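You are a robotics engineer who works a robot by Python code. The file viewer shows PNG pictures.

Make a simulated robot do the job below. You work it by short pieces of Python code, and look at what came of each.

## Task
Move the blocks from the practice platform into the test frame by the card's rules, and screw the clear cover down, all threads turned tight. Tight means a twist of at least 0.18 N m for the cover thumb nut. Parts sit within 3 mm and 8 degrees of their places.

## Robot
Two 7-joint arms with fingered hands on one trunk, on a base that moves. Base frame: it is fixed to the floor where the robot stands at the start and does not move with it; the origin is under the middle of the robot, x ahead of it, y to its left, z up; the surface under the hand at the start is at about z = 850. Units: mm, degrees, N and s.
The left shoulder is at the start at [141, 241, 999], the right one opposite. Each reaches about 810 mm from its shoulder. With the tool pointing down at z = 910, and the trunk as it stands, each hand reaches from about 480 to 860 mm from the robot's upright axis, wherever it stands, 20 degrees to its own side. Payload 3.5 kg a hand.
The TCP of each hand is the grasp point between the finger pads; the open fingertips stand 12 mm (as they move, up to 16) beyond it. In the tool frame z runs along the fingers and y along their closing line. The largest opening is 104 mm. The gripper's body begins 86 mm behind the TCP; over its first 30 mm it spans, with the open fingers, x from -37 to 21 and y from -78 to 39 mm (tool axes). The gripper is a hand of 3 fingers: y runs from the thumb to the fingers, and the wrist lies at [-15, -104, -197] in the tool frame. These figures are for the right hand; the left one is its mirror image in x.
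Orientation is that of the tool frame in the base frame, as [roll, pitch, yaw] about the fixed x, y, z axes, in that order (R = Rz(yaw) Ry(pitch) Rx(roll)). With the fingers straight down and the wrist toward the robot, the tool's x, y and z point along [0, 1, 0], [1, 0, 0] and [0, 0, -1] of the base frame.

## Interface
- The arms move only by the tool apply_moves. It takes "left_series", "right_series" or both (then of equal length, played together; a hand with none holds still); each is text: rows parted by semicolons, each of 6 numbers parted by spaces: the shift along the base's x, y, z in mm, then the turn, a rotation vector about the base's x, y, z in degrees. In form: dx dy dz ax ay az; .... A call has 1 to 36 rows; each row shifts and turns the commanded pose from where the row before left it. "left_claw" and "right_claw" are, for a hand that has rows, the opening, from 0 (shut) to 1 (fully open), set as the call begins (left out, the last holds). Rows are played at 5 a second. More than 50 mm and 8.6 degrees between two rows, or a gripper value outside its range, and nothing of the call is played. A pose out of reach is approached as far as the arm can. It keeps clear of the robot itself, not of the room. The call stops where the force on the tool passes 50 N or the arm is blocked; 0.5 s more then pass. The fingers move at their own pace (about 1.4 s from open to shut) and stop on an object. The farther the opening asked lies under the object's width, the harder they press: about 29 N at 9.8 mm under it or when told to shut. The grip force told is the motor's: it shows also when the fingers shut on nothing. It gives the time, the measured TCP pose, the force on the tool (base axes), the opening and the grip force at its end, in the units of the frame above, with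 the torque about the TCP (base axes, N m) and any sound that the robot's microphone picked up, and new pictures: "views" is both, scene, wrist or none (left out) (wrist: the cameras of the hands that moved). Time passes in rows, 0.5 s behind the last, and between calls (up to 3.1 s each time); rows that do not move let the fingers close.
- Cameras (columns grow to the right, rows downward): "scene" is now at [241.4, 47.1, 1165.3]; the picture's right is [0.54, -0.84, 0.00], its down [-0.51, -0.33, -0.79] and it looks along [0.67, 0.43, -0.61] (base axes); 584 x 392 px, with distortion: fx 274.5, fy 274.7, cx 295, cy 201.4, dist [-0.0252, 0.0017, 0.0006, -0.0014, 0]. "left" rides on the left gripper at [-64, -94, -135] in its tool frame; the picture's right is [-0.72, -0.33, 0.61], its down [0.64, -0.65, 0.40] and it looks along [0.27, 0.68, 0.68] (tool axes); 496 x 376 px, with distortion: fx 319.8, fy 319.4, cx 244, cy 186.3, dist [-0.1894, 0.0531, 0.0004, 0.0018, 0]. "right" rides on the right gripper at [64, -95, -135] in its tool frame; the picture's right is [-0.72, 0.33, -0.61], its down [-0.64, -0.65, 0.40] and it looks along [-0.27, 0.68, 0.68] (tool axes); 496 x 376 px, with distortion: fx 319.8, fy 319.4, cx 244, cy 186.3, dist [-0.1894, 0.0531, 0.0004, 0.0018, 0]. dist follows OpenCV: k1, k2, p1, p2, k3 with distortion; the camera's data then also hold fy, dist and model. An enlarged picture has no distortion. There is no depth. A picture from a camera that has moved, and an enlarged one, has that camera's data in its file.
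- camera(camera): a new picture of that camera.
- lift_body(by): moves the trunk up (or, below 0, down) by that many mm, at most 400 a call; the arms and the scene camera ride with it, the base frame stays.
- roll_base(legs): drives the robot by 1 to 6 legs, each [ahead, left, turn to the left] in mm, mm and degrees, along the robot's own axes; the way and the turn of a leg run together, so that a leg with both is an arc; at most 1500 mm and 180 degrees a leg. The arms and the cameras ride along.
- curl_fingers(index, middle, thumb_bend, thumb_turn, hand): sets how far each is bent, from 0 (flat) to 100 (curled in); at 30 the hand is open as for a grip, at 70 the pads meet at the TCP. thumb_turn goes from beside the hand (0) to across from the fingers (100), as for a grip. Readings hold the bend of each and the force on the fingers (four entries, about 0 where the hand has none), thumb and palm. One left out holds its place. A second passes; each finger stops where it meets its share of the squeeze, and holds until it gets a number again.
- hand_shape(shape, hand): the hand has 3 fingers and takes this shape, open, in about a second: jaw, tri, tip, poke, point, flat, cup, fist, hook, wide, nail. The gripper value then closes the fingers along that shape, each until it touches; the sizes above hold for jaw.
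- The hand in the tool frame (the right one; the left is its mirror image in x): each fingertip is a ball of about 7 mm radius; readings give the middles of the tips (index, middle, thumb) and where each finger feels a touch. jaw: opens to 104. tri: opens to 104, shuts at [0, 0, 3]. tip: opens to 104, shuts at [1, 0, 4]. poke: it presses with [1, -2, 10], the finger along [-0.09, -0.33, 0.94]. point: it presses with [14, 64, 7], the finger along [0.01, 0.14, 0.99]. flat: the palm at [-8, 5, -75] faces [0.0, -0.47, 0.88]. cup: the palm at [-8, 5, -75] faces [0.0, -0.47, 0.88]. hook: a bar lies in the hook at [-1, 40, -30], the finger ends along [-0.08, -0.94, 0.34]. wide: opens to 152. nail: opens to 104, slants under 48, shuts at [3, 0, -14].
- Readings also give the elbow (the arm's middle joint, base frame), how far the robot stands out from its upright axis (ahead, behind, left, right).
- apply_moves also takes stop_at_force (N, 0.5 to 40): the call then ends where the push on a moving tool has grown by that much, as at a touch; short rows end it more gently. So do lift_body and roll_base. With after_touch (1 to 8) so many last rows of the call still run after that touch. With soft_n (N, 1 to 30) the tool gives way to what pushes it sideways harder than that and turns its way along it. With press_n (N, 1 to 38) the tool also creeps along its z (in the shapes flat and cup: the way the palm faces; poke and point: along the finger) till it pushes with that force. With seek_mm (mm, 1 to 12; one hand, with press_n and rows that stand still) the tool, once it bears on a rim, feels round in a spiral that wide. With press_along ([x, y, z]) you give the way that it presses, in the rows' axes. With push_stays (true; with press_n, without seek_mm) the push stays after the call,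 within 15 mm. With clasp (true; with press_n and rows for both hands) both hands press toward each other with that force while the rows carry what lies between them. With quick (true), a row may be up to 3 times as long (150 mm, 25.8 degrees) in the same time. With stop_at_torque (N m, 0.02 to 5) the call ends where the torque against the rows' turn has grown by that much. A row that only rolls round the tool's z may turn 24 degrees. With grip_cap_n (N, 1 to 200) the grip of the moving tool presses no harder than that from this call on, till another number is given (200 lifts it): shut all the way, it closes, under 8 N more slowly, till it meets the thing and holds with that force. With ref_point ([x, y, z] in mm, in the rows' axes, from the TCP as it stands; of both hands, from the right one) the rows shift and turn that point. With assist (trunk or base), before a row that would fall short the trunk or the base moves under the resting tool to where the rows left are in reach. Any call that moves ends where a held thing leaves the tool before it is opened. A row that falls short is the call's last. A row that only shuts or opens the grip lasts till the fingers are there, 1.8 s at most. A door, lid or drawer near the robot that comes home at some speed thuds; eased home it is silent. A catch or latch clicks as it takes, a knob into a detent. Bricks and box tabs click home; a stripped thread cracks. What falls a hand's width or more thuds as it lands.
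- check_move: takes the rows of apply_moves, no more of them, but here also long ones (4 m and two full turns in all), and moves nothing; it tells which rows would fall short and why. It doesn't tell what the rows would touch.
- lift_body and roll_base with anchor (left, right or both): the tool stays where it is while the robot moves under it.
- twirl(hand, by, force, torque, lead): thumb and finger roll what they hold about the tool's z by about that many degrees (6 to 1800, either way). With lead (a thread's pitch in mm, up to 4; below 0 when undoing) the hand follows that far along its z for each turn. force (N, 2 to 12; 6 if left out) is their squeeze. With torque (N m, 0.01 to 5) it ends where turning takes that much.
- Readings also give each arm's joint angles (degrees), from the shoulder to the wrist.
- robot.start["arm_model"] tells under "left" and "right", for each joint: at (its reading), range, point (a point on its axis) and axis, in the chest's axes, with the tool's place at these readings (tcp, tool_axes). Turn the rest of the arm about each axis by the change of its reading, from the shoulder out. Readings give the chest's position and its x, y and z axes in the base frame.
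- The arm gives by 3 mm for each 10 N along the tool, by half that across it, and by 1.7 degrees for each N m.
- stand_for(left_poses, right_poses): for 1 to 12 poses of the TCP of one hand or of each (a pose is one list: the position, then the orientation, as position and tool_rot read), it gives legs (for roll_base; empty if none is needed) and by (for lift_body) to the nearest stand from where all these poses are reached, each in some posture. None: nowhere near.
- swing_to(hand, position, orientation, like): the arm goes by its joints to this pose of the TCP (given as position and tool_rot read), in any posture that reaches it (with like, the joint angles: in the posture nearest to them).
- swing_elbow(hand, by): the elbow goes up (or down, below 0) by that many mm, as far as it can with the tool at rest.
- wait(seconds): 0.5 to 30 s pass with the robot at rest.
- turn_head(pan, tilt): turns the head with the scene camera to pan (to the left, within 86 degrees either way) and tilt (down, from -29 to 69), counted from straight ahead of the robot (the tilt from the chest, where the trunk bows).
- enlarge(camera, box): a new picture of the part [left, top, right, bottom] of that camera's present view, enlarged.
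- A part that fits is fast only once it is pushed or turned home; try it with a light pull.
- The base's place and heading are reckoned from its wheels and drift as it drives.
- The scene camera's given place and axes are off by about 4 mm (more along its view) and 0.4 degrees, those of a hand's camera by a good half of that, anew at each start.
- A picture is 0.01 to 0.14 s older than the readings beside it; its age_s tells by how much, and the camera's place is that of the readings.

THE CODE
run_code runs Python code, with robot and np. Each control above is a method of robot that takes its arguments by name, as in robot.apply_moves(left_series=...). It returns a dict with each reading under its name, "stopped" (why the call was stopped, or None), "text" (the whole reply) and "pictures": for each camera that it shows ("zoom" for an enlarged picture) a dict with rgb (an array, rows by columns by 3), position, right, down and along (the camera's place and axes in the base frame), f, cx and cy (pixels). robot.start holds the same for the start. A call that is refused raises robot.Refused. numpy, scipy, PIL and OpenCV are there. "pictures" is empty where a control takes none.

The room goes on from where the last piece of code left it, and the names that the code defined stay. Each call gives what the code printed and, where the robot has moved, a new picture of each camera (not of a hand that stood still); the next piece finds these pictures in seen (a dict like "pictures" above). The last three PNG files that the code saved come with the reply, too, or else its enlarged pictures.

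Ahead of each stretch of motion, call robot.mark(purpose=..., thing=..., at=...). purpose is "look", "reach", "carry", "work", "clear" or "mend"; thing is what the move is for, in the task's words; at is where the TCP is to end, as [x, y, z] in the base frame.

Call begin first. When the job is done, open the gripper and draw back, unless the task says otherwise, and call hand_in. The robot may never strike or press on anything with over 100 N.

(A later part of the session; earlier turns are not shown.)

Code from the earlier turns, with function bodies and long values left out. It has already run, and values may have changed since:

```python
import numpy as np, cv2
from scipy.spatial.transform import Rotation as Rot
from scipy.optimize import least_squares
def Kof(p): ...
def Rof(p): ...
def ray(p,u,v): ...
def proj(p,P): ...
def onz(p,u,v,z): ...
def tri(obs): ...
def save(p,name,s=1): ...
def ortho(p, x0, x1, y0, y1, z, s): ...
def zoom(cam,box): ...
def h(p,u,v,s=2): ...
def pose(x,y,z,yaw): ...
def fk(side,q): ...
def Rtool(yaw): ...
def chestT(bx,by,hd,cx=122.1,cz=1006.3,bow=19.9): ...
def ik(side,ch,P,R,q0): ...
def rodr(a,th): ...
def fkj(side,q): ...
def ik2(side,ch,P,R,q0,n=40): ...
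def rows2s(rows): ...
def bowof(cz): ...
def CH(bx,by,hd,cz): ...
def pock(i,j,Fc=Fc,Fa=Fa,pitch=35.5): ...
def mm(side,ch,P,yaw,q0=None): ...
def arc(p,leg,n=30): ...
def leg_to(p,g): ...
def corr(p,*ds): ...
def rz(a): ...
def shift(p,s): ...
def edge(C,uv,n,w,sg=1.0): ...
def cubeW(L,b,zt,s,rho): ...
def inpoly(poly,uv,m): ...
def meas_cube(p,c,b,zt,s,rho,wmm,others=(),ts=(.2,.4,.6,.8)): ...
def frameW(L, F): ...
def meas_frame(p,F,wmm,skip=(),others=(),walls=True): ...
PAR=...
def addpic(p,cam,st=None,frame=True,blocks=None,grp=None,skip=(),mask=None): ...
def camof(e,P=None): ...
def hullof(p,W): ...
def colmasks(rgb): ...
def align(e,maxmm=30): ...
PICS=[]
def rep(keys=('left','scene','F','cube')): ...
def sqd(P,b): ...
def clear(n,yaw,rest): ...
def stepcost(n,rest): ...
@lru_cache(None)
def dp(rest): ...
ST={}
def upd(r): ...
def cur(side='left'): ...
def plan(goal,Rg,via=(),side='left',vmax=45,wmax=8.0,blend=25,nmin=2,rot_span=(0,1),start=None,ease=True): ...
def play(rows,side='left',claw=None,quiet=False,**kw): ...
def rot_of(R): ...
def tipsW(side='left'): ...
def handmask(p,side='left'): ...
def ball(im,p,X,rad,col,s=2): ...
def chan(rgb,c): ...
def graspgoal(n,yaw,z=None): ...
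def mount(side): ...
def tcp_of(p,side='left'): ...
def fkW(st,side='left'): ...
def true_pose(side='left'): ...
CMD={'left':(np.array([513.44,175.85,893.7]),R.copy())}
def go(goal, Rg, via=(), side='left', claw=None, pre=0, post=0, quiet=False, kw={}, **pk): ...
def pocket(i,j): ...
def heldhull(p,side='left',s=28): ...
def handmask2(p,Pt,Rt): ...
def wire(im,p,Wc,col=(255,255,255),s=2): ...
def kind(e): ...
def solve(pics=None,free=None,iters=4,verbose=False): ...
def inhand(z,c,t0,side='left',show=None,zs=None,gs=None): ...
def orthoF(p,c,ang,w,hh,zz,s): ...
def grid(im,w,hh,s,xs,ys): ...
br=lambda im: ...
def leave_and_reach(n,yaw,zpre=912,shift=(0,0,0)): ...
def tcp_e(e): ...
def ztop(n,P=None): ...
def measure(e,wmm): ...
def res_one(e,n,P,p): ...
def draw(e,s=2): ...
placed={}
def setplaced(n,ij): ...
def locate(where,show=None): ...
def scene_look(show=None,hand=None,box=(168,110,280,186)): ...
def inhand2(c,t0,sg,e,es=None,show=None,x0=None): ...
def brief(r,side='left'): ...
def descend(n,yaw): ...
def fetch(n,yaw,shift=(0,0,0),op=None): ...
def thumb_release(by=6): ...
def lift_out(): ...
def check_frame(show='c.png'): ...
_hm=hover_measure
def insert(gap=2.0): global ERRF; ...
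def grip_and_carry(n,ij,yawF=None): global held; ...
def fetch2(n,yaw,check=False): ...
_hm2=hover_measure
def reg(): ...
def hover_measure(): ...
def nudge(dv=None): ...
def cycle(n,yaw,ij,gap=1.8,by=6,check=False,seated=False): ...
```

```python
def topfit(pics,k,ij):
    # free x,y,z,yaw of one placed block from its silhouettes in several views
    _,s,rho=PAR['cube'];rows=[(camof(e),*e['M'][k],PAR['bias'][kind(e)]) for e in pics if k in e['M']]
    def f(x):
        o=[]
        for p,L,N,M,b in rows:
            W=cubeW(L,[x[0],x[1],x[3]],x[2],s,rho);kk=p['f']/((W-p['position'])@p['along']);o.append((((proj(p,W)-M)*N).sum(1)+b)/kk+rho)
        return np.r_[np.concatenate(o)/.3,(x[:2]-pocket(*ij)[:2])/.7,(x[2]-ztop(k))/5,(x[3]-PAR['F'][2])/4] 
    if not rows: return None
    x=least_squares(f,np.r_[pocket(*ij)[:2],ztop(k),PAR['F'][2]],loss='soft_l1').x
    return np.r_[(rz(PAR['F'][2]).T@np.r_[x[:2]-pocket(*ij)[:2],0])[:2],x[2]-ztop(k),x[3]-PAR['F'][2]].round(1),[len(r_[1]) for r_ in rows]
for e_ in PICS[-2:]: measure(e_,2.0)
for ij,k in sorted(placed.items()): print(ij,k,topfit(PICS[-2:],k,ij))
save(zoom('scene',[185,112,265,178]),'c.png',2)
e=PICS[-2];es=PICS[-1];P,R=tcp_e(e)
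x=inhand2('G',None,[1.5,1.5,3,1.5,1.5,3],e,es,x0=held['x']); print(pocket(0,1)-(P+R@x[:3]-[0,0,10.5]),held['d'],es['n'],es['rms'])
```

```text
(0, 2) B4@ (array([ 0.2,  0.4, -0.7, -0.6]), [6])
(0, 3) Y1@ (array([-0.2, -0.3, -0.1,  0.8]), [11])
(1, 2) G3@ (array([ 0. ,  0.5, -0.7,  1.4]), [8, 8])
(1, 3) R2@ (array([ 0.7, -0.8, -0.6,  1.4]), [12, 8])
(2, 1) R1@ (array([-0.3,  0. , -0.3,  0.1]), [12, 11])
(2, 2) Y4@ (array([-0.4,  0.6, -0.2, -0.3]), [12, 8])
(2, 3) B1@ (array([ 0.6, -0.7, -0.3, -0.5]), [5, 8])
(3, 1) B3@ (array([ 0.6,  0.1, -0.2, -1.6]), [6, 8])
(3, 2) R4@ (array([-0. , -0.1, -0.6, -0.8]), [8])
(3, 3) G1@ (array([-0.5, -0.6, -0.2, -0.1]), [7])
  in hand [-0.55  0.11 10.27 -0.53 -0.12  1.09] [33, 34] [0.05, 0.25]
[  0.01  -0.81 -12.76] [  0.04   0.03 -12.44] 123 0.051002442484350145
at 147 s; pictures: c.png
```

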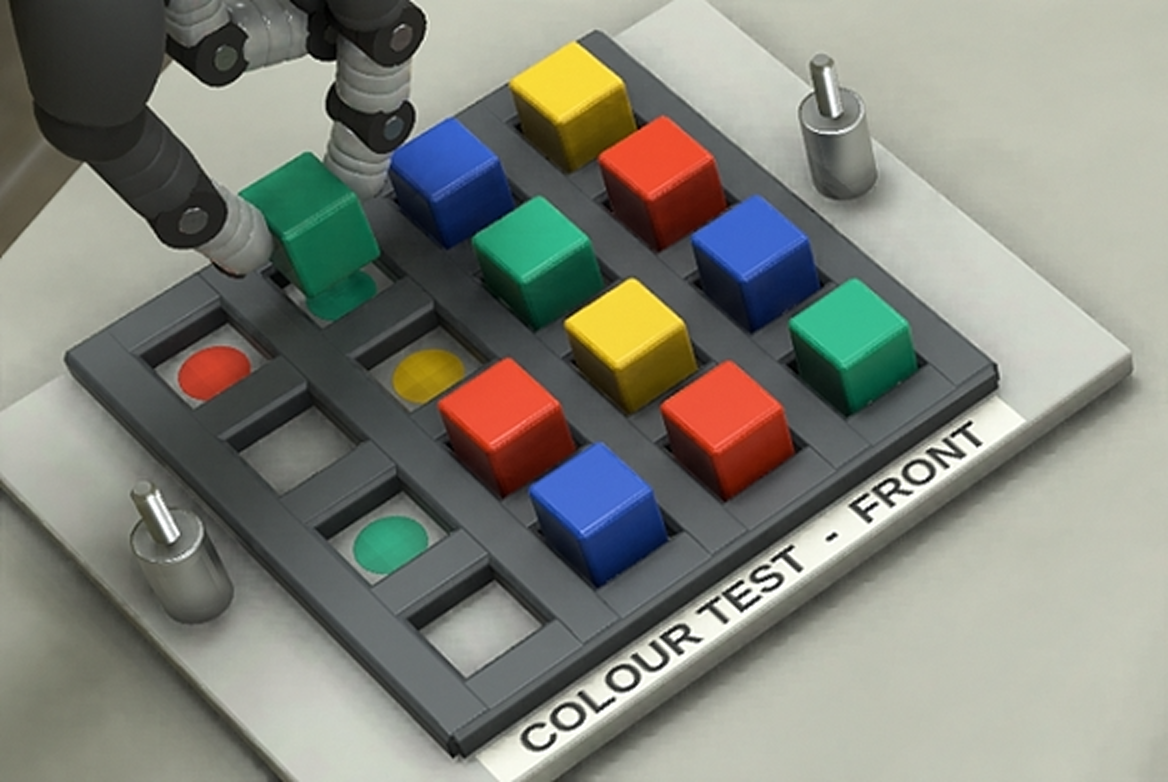

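```python
held['d']=held['d']+[0,-.35,-.3]
cycle('Y3',-51,(1,1),check=True)
```

```text
time 147.7 | position [867.2, 301.4, 882.2] | tool_rot [179.6, -0.2, -24.2] | force [0.3, -0.6, -0.2] | gripper_width 18.3
  located [866.7  301.73 882.63] [179.7  -0.2 -24.4] corr [-0.31  0.66  0.18] sd [0.27 0.24 0.21] 87 0.17 true-cmd [0.89 0.65 0.2 ]
  left to floor [ 0.22 -0.52 -1.83] fingers [6.8, 0.1, 0.0, 0.1, 6.6, 0.1]
  thumb open 25.2 [0.3, 0.0, 0.1, 0.1, 0.0, 0.0] [-0.7, -0.8, 0.5]
time 152.7 | position [551.6, 305.2, 910.7] | tool_rot [179.8, -0.2, 39.3] | force [0.2, 0.0, 1.1] | gripper_width 30.3
  located [552.58 302.85 909.36] [179.7  -0.1  39.1] corr [-0.33 -1.23 -1.52] sd [0.25 0.28 0.19] 67 0.14 true-cmd [-1.7  -1.28 -1.44]
time 153.6 | position [555.8, 305.4, 894.9] | tool_rot [179.7, -0.1, 39.1] | force [0.5, 0.0, -0.1] | gripper_width 30.3
  Y3 [50.2, 25.7, -69.5, 90.6, 15.0, -95.9, 99.4]
  grip 19.1 [4.2, 0.0, 0.0, 0.1, 4.2, 0.1] [[-0.4, 14.5, 4.6], [-0.9, -17.0, 3.6]] [1.0, -0.6, -0.3]
  located [556.22 303.27 894.51] [179.7   0.   38.9] corr [-0.9   0.48  0.05] sd [0.24 0.27 0.21] 54 0.11 true-cmd [ 0.47 -1.12 -0.44]
  block before grip in tool [-1.58 -1.59  9.96]
  in hand [-1.89 -0.54 10.43 -0.55  0.43  0.39] [41] [0.11]
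time 157.7 | position [834.6, 316.0, 893.7] | tool_rot [179.9, 0.1, -24.9] | force [0.7, 0.1, -0.1] | gripper_width 19.9
  located [836.25 316.32 893.05] [180.    0.1 -25. ] corr [0.28 0.92 0.02] sd [0.28 0.26 0.21] 75 0.19 true-cmd [2.08 1.42 0.14]
  in hand [-2.05 -0.2  10.57 -0.65  0.46 -0.07] [31, 38] [0.03, 0.3]
  to go [ -0.73  -1.22 -11.99] yaw -0.1 tilt 0.8
at 158 s; pictures: scene, left, a.png, loc.png, b.png
```

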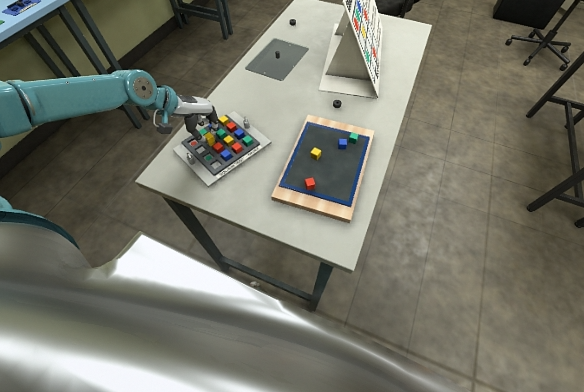

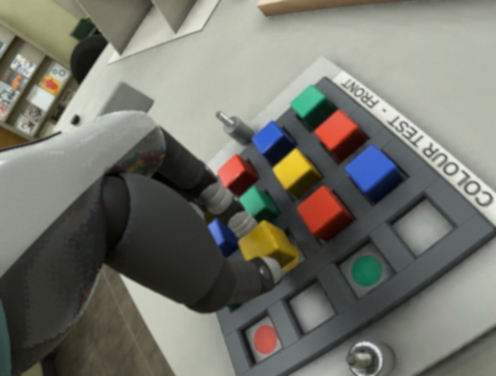

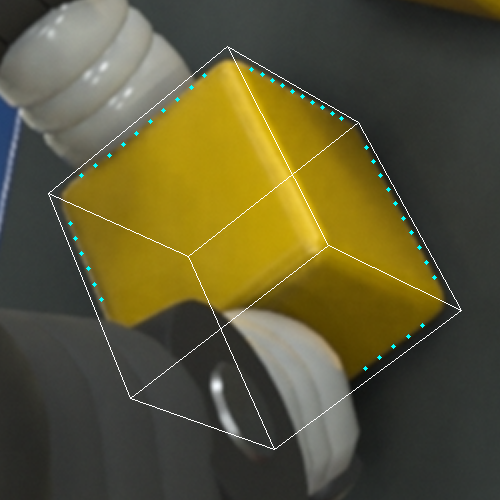

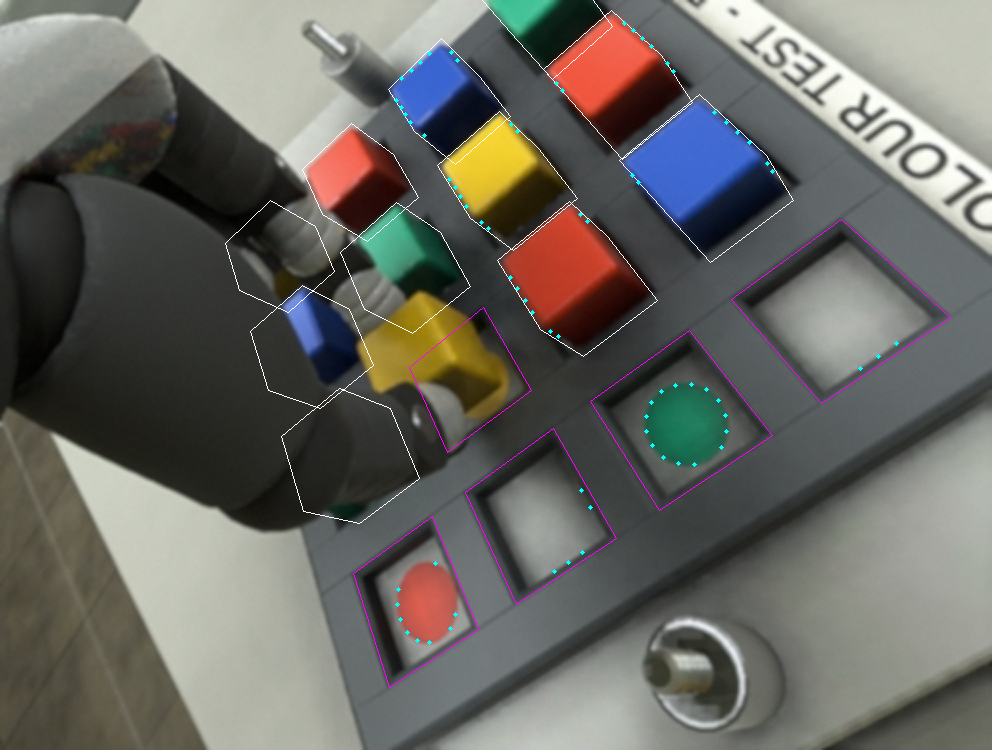

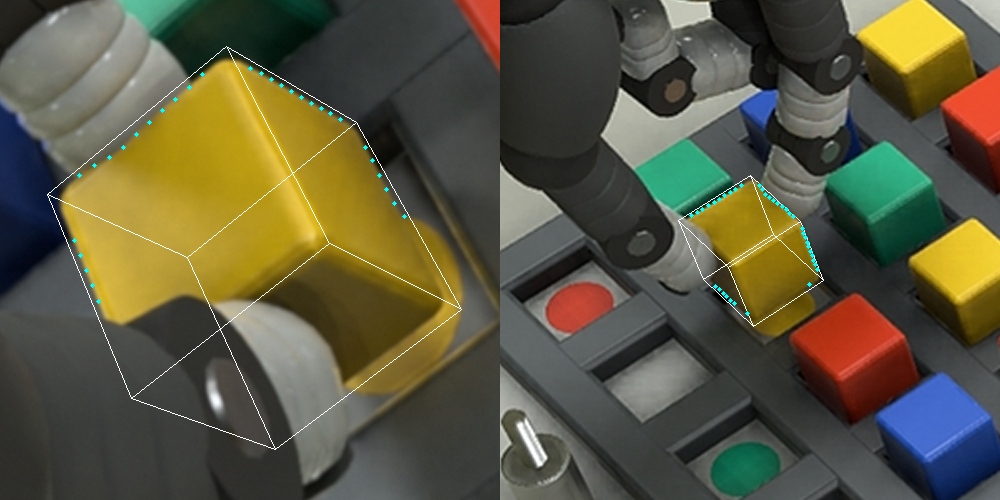

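```python
cycle('R3',-145,(0,0))
```

```text
time 158.8 | position [834.1, 314.1, 882.4] | tool_rot [179.9, 0.1, -24.9] | force [0.4, 1.1, 1.2] | gripper_width 19.9
  located [835.21 314.57 882.53] [180.    0.1 -25. ] corr [-0.19  0.12 -0.34] sd [0.27 0.25 0.21] 71 0.16 true-cmd [ 1.36 -0.12 -0.2 ]
  left to floor [ 0.71  1.54 -1.46] fingers [6.7, 0.0, 0.1, 0.0, 7.1, 0.1]
  thumb open 25.1 [0.1, 0.0, 0.0, 0.0, 0.0, 0.1] [-0.6, -0.5, 0.0]
time 164.2 | position [528.3, 360.3, 893.0] | tool_rot [179.8, 0.1, -54.9] | force [0.4, 0.5, 0.3] | gripper_width 27.6
  R3 [54.0, 47.2, -77.7, 99.9, 59.0, -40.4, 3.0]
  grip 20.6 [6.1, 0.0, 0.0, 0.0, 6.1, 0.0] [[-0.2, 14.3, 2.5], [0.0, -16.6, 2.3]] [0.6, 0.5, 0.2]
  locate: no features
  block before grip in tool [-1.19 -0.38  9.13]
  in hand [-0.93  0.21  9.5  -0.16  0.08 -0.25] [40] [0.03]
time 168.6 | position [881.7, 332.7, 891.7] | tool_rot [179.9, -0.1, -25.3] | force [-0.1, -0.4, -0.1] | gripper_width 19.7
  located [882.17 333.17 891.51] [180.   -0.1 -25.5] corr [-0.    0.76 -0.47] sd [0.32 0.27 0.3 ] 61 0.18 true-cmd [ 1.13  0.27 -0.42]
  in hand [-1.02  0.22  9.56 -0.01  0.43 -0.23] [33, 39] [0.03, 0.17]
  to go [  0.33   0.06 -11.45] yaw 0.2 tilt 0.5
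at 169 s; pictures: scene, left, a.png, loc.png, b.png
```

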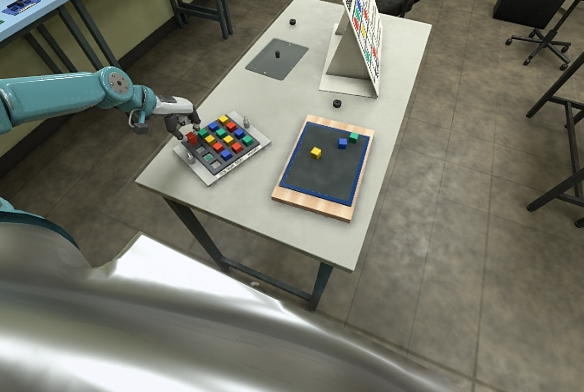

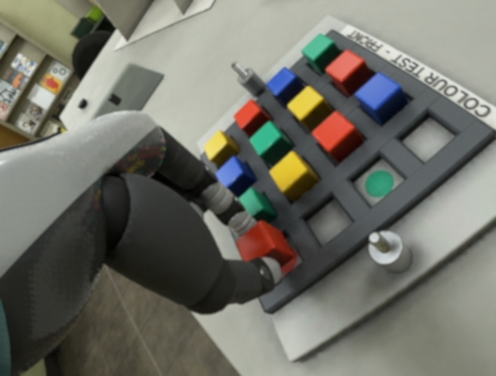

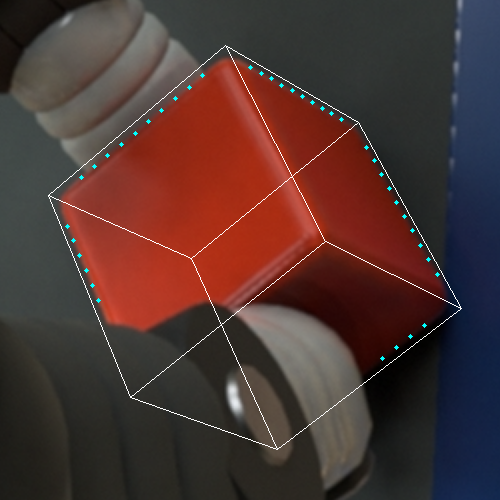

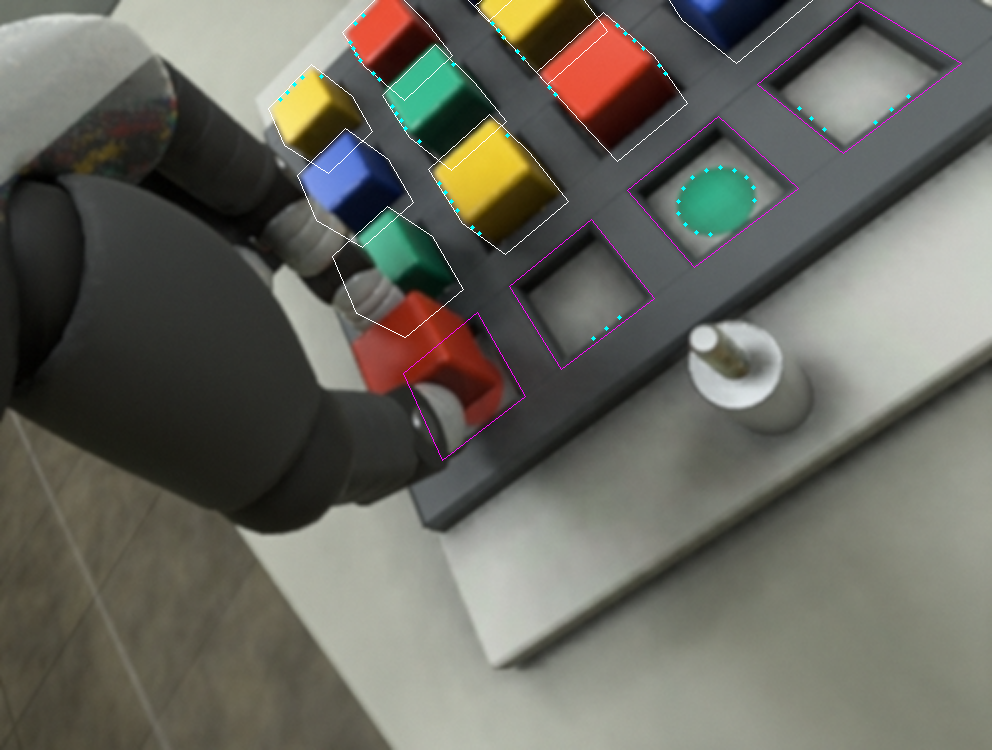

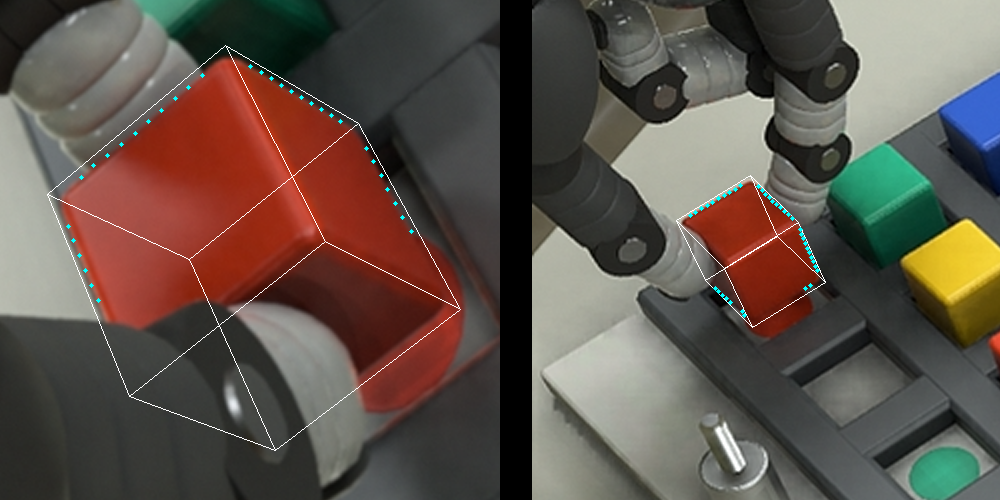

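```python
cycle('B2',-72,(1,0))
```

```text
time 169.7 | position [881.8, 332.4, 883.2] | tool_rot [-179.9, -0.1, -25.3] | force [1.3, -0.2, 1.7] | gripper_width 20.6
  located [882.89 332.98 883.68] [180.   -0.2 -25.4] corr [-0.09  1.19  0.35] sd [0.31 0.26 0.33] 53 0.18 true-cmd [ 1.54 -0.49  1.4 ]
  left to floor [-0.41  0.76 -3.62] fingers [7.0, 0.1, 0.0, 0.0, 6.9, 0.1]
time 170.3 | position [882.1, 332.3, 883.0] | tool_rot [179.9, -0.2, -25.3] | force [1.0, -0.6, 3.3] | gripper_width 20.6
  located [883.12 332.86 883.45] [180.   -0.2 -25.5] corr [-0.14  1.15  0.35] sd [0.31 0.26 0.33] 53 0.17 true-cmd [ 0.92 -0.31  1.76]
  nudged [ 0.85 -0.29  0.  ] left to floor [-0.64  0.88 -3.39] fingers [7.1, 0.0, 0.0, 0.0, 6.9, 0.0]
NOT SEATED [1.0, -0.6, 3.3]
at 170 s; pictures: scene, left, c.png
```

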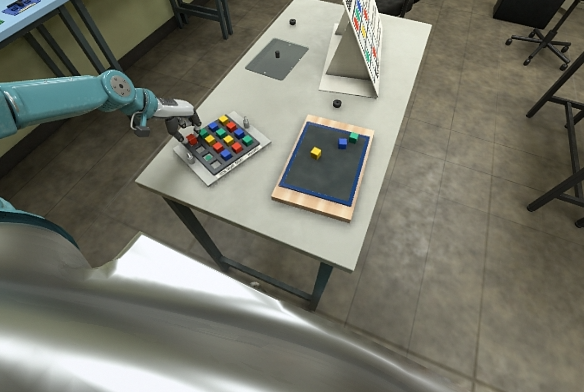

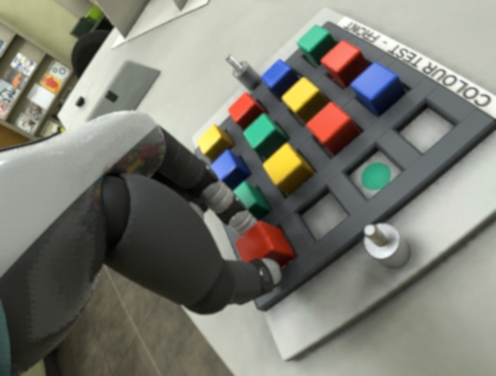

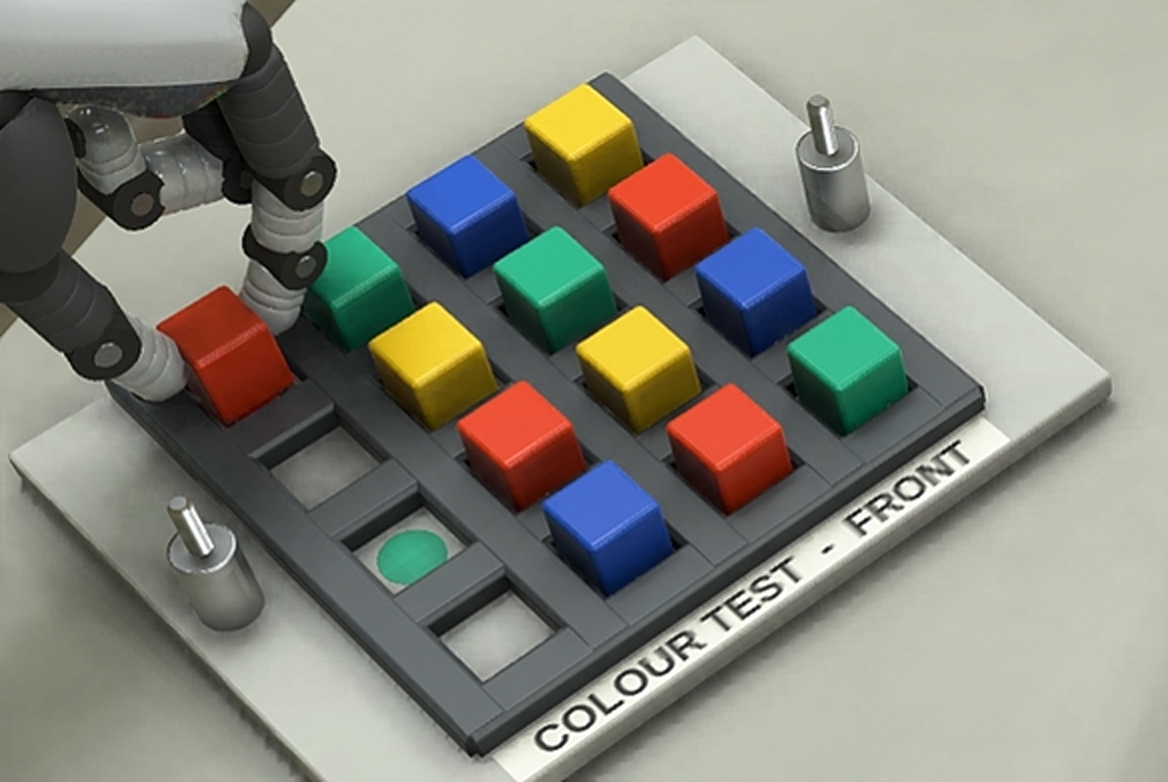

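```python
save(zoom('left',[225,205,310,275]),'a.png',2)
save(zoom('scene',[175,122,217,152]),'b.png',2)
e=PICS[-1];P,R=tcp_e(e)
x=inhand2('R',None,[1,1,.5,4,4,3],e,None,x0=held['x'],show='c.png'); print(held['x'],ST['left_ft_torque'])
```

```text
in hand [-1.04  0.41  9.44 -1.53 -2.94  0.95] [36] [0.05]
[-0.93  0.21  9.5  -0.16  0.08 -0.25] [-0.02, 0.03, 0.02]
at 170 s; pictures: a.png, b.png, c.png
```

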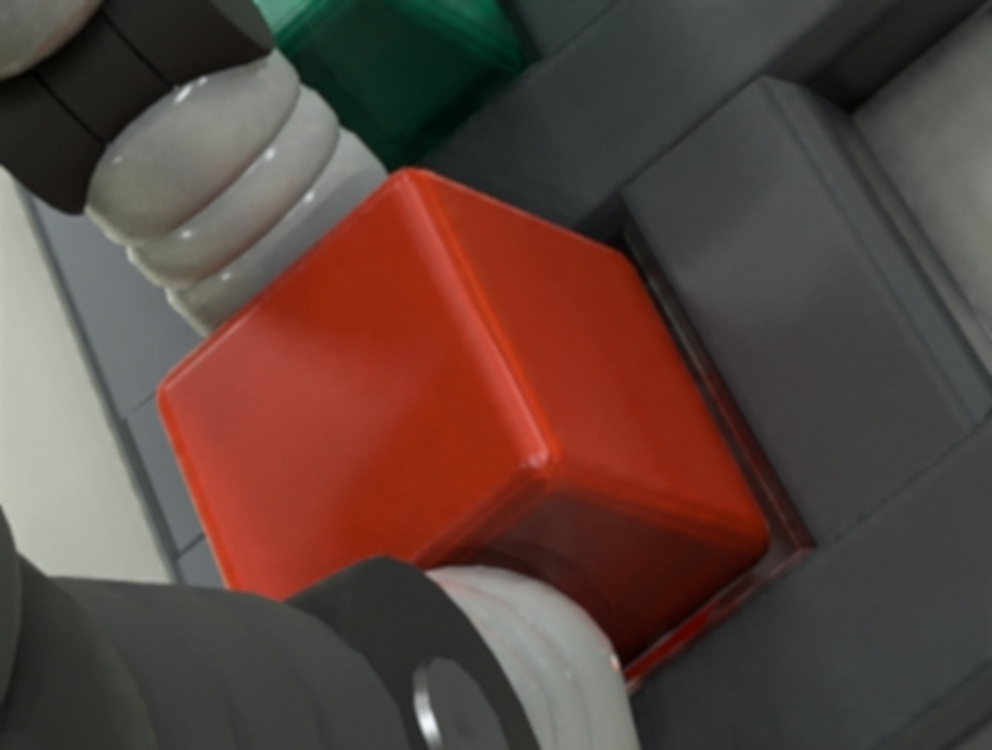

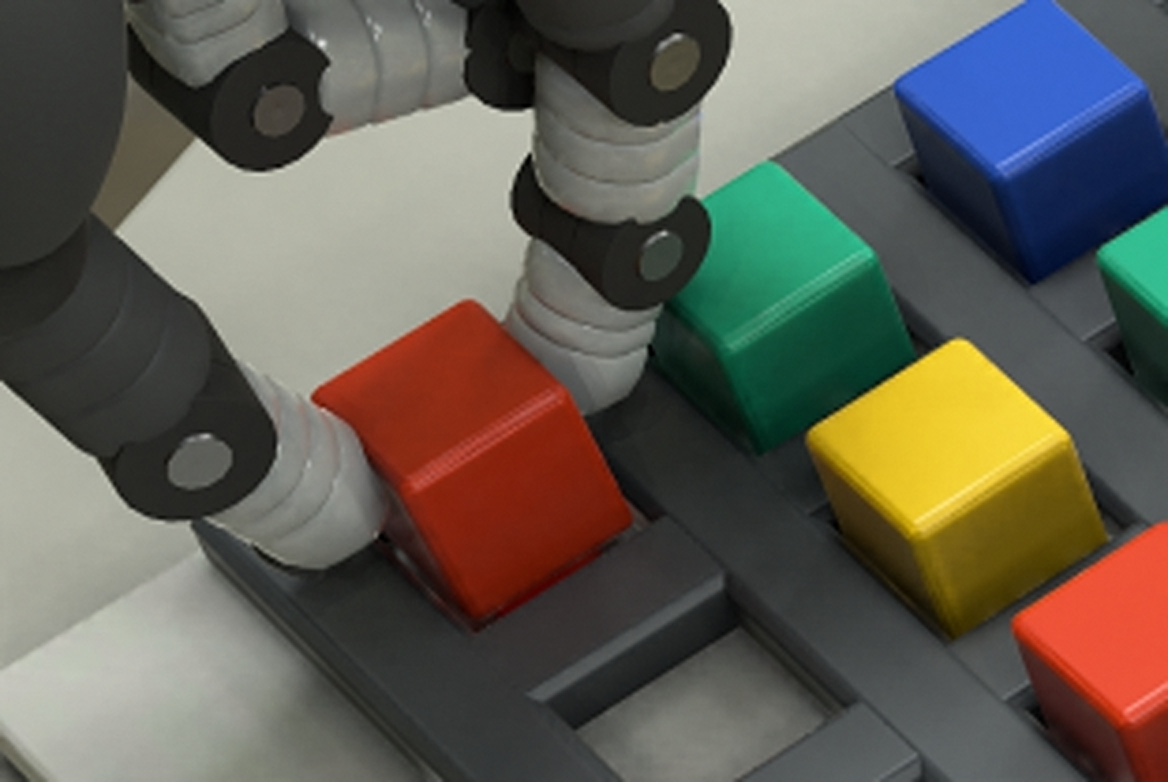

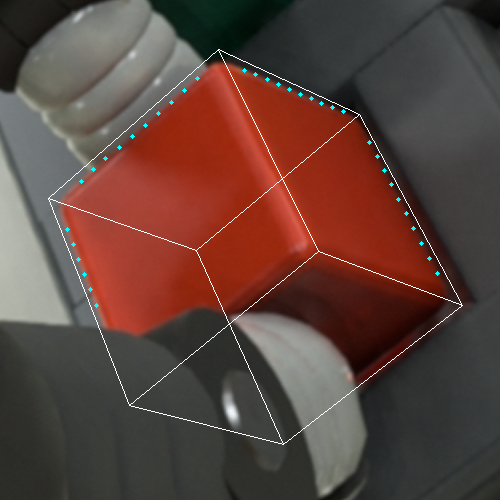

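```python
dv=rz(PAR['F'][2])@np.array([1.2,0,0]);C0,Rc=CMD['left']
r=go(C0+dv+[0,0,.2],Rc,vmax=.8,ease=False,kw=dict(stop_at_force=8))
P,R,e=locate('frame'); left=held['d']-(P-held['P']); print(left,r['left_finger forces'])
x=inhand2('R',None,[1,1,.5,4,4,3],e,None,x0=held['x'])
save(zoom('scene',[175,122,217,152]),'b.png',2)
```

```text
time 170.9 | position [882.5, 333.3, 881.6] | tool_rot [179.9, -0.2, -25.3] | force [1.6, -0.6, 2.5] | gripper_width 20.6
  located [883.46 332.78 883.18] [180.   -0.2 -25.5] corr [ 0.01  0.93 -0.57] sd [0.31 0.26 0.33] 52 0.18 true-cmd [0.17 0.12 1.3 ]
[-0.99  0.96 -3.12] [7.1, 0.1, 0.1, 0.0, 6.8, 0.0]
  in hand [-1.16  0.45  9.43 -1.53 -3.8   0.92] [36] [0.06]
at 171 s; pictures: scene, b.png
```

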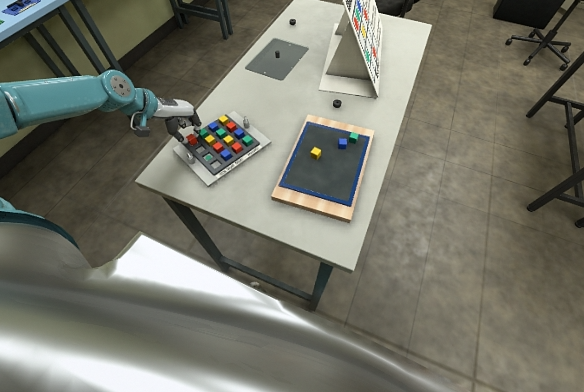

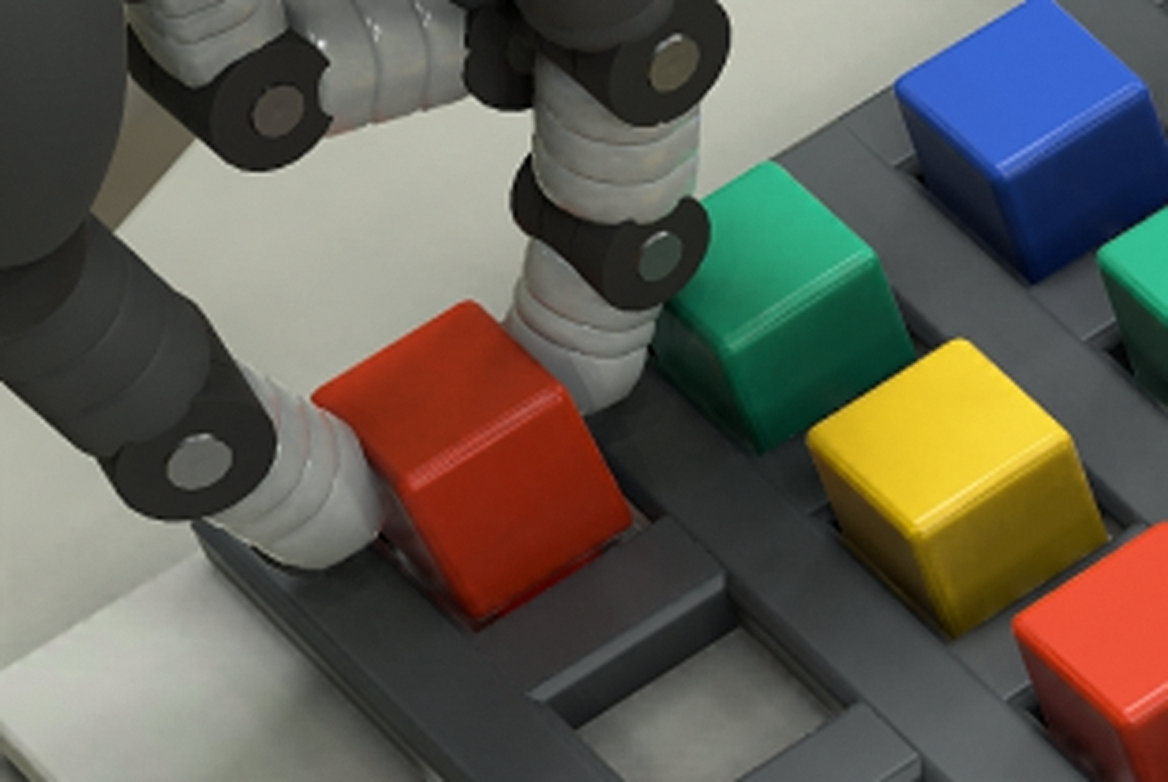

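```python
thumb_release(6)
save(zoom('scene',[175,122,217,152]),'b.png',2); save(zoom('left',[225,205,310,275]),'a.png',2)
```

```text
thumb open 24.9 [0.3, 0.1, 0.0, 0.0, 0.0, 0.0] [-0.8, -0.7, 0.0]
at 172 s; pictures: scene, left, b.png, a.png
```

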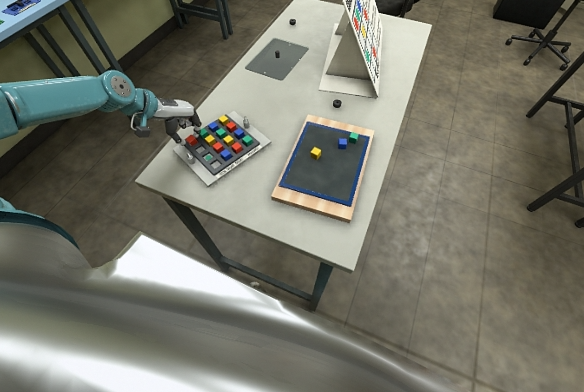

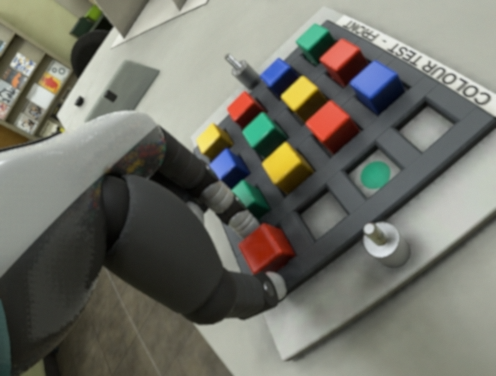

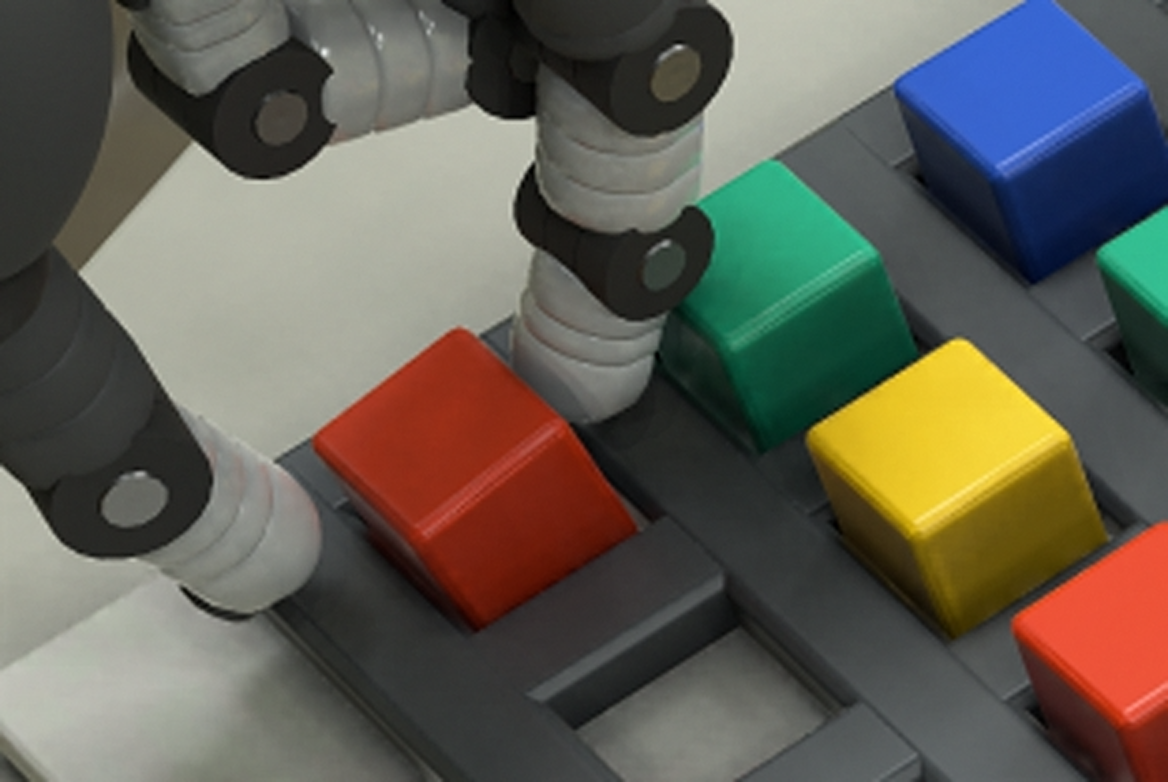

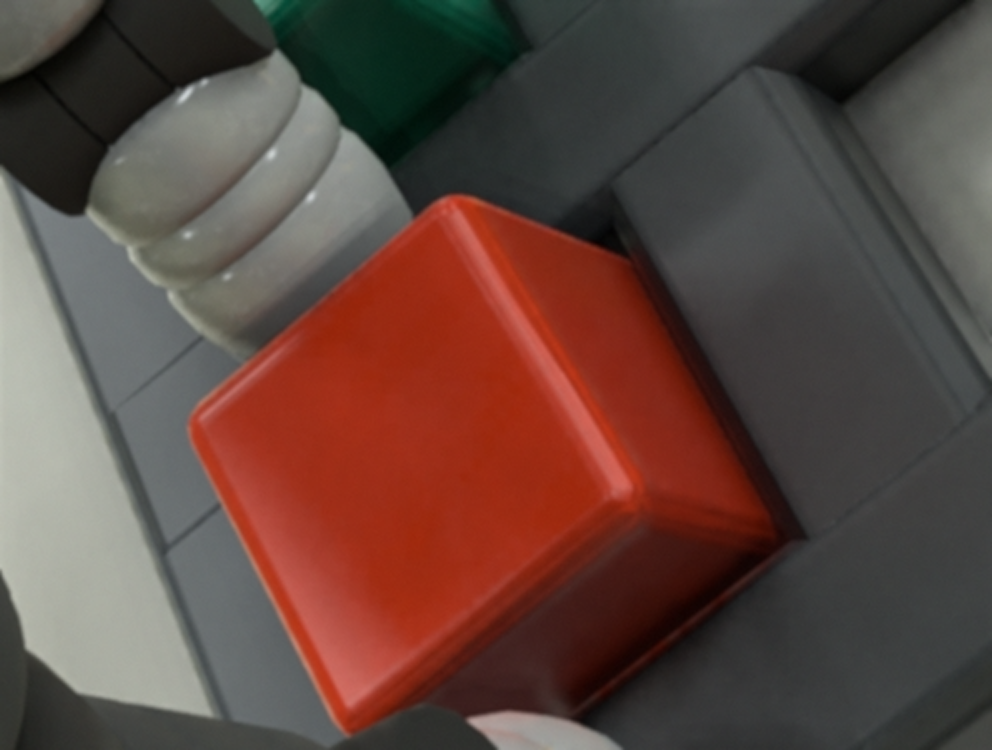

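```python
P,R,e=locate('frame'); es=scene_look(hand=(P,R),box=(172,108,276,178))
zh=corr(zoom('left',[225,205,310,275]),PAR['left'],PAR[e['g']]); zc=corr(zoom('scene',[175,122,217,152]),PAR['scene'],PAR[es['g']])
def toppose(obs,ij):
    # obs: list of (pic,[4 corners]) in order far-back, far-front, near-front, near-back
    Lc=np.array([[1,-1,1],[-1,-1,1],[-1,1,1],[1,1,1.]])*10.15
    def W(x): return pocket(*ij)+(Lc@Rot.from_rotvec(x[3:],degrees=True).as_matrix().T+x[:3]+[0,0,10.1])@rz(PAR['F'][2]).T
    f=lambda x:np.concatenate([((proj(p,W(x))-(np.array(c)+.5)/2+.5)/p['f']*np.linalg.norm(p['position']-pocket(*ij))).ravel() for p,c in obs])
    s=least_squares(f,np.zeros(6));return s.x,np.abs(s.fun).max()
print(toppose([(zh,[(186,425),(455,192),(637,500),(345,738)]),(zc,[(459,325),(566,424),(421,540),(311,442)])],(0,0)))
print(toppose([(zc,[(961,337),(1072,436),(917,536),(804,436)])],(1,1)))
print(ST['left_fingertips'],ST['left_touch'] if 'left_touch' in ST else None, rz(PAR['F'][2]).T@(P+np.array(ST['left_fingertips'])[0]@R.T-pocket(0,0)))
```

```text
located [883.31 332.88 882.27] [180.   -0.2 -25.5] corr [-0.22  1.01 -0.28] sd [0.31 0.26 0.42] 47 0.16 true-cmd [0.02 0.21 0.39]
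(array([ 0.41,  0.84, -0.3 , -7.22,  0.8 ,  0.98]), np.float64(0.48752694940395824))
(array([ 5.52, -1.73, -6.86,  0.44,  0.72,  0.83]), np.float64(0.07342021244797332))
[[-1.3, 13.9, 4.3], [9.0, -2.6, -58.1], [0.7, -25.3, 2.3]] [[-1.1, 9.1, 2.7], None, [0.6, -11.7, 2.3]] [  0.39 -13.65  17.96]
at 172 s; pictures: 328_zoom.png, 329_zoom.png, 330_zoom.png
```

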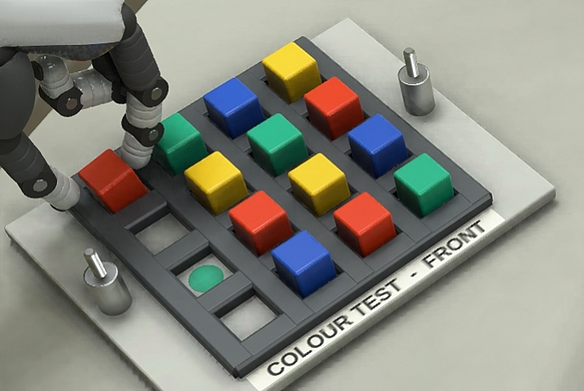

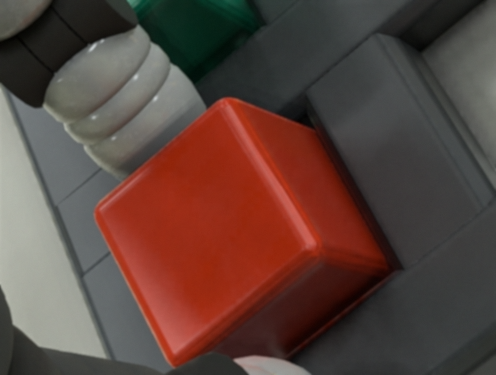

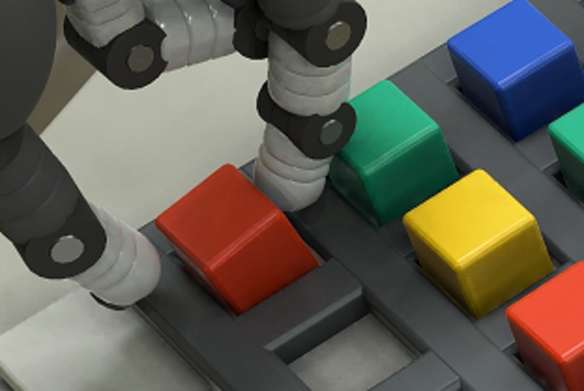

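```python
setplaced('R3',(0,0)); lift_out()
save(zoom('scene',[175,122,217,152]),'b.png',2)
P,R,e=locate('frame'); es=scene_look(hand=(P,R),box=(172,108,276,178))
for e_ in (e,es): e_['mask']=[]; measure(e_,2.5)
print(topfit([e,es],'R3@',(0,0)),topfit([e,es],'G4@',(0,1)),topfit([e,es],'Y3@',(1,1)))
```

```text
located [882.75 333.15 904.23] [-180.    -0.1  -25.6] corr [-0.75  1.41  0.17] sd [0.33 0.29 0.3 ] 63 0.18 true-cmd [-0.54  0.48  0.35]
(array([-0.2,  0.4, -0.2, -0.9]), [10, 12]) (array([-0. , -0.2, -0.6, -0.8]), [11]) (array([ 0. ,  0.5, -0.5,  0.5]), [8, 6])
at 173 s; pictures: scene, left, b.png
```

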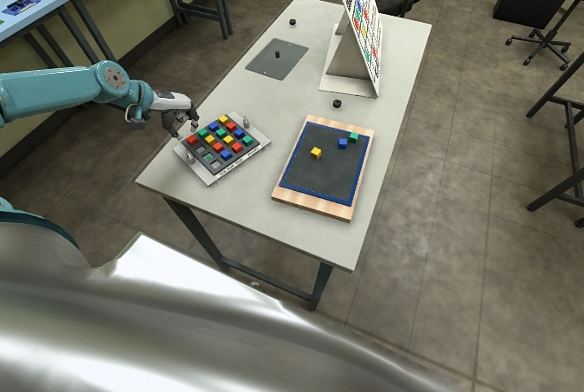

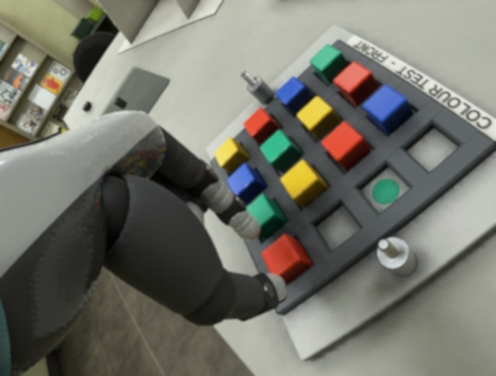

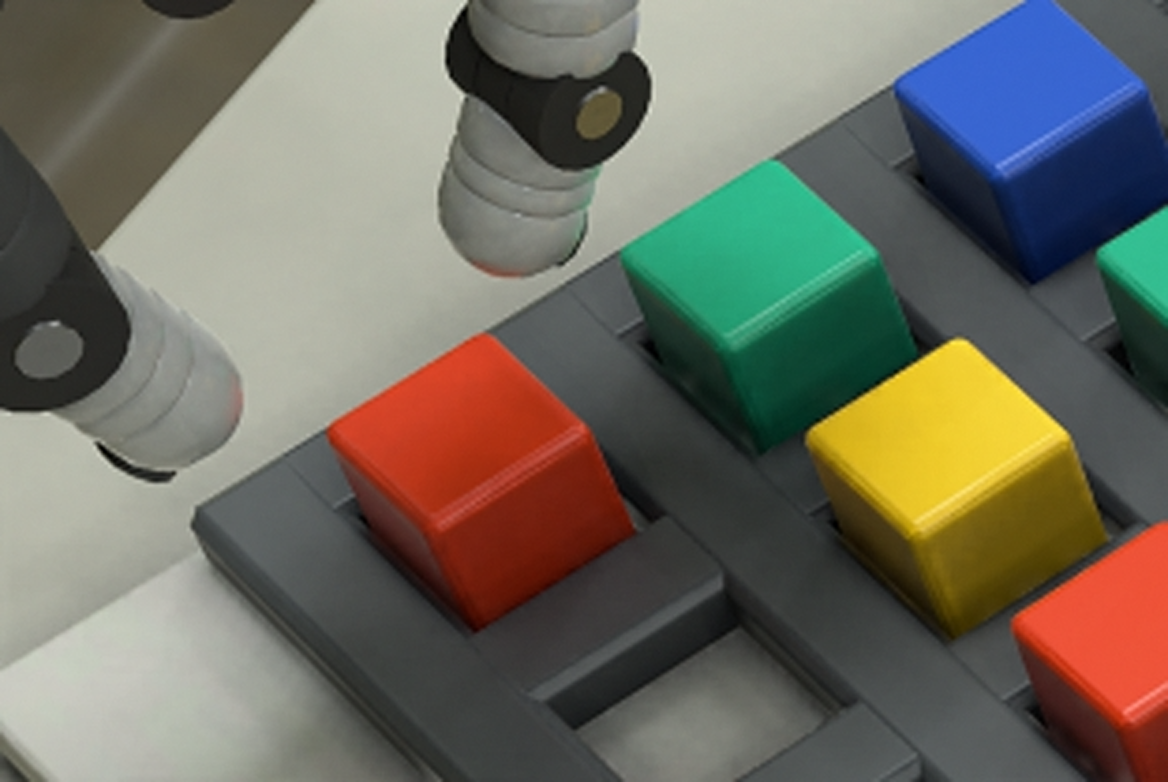

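```python
def hover_measure():
    d,dy=_hm(); held['d']=d+rz(PAR['F'][2])@np.array([.4,.2,0]); reg(); return d,dy
ERRF=np.array([1.1,0,0.])-rz(PAR['F'][2])@np.array([.55,-.15,0])
r=fetch2('Y2',-103); r=grip_and_carry('Y2',(3,0)); hover_measure(); print(held['d'])
```

```text
time 176.6 | position [545.6, 264.9, 893.7] | tool_rot [179.9, -0.1, -13.7] | force [-1.0, -0.4, -0.6] | gripper_width 25.6
  grip 13.9 [7.6, 0.0, 0.1, 0.0, 7.5, 0.0] [[-0.9, 14.9, 3.2], [-0.4, -15.9, 3.2]] [-0.5, -0.9, -0.6]
  located [545.41 265.58 893.37] [179.7  -0.2 -13.7] corr [-0.83  0.1   0.49] sd [0.32 0.34 0.7 ] 36 0.21 true-cmd [ 0.55 -0.92 -0.43]
  block before grip in tool [-0.54 -0.63  8.83]
  in hand [-0.26  0.68  9.22 -0.14  0.33  1.02] [39] [0.04]
time 180.4 | position [784.5, 381.1, 892.2] | tool_rot [179.8, 0.0, -24.9] | force [0.2, 0.1, 0.2] | gripper_width 13.9
  located [784.1  381.12 892.03] [179.9  -0.1 -24.9] corr [-1.15  0.24 -0.02] sd [0.48 0.51 1.18] 5 0.0 true-cmd [0.54 1.55 0.31]
  in hand [-0.61  0.75  9.24 -0.44  0.22  0.38] [40, 44] [0.03, 0.32]
  to go [  0.45  -1.49 -12.3 ] yaw 0.3 tilt 0.7
[  0.6   -0.78 -12.3 ]
at 180 s; pictures: scene, left, a.png, loc.png, b.png
```

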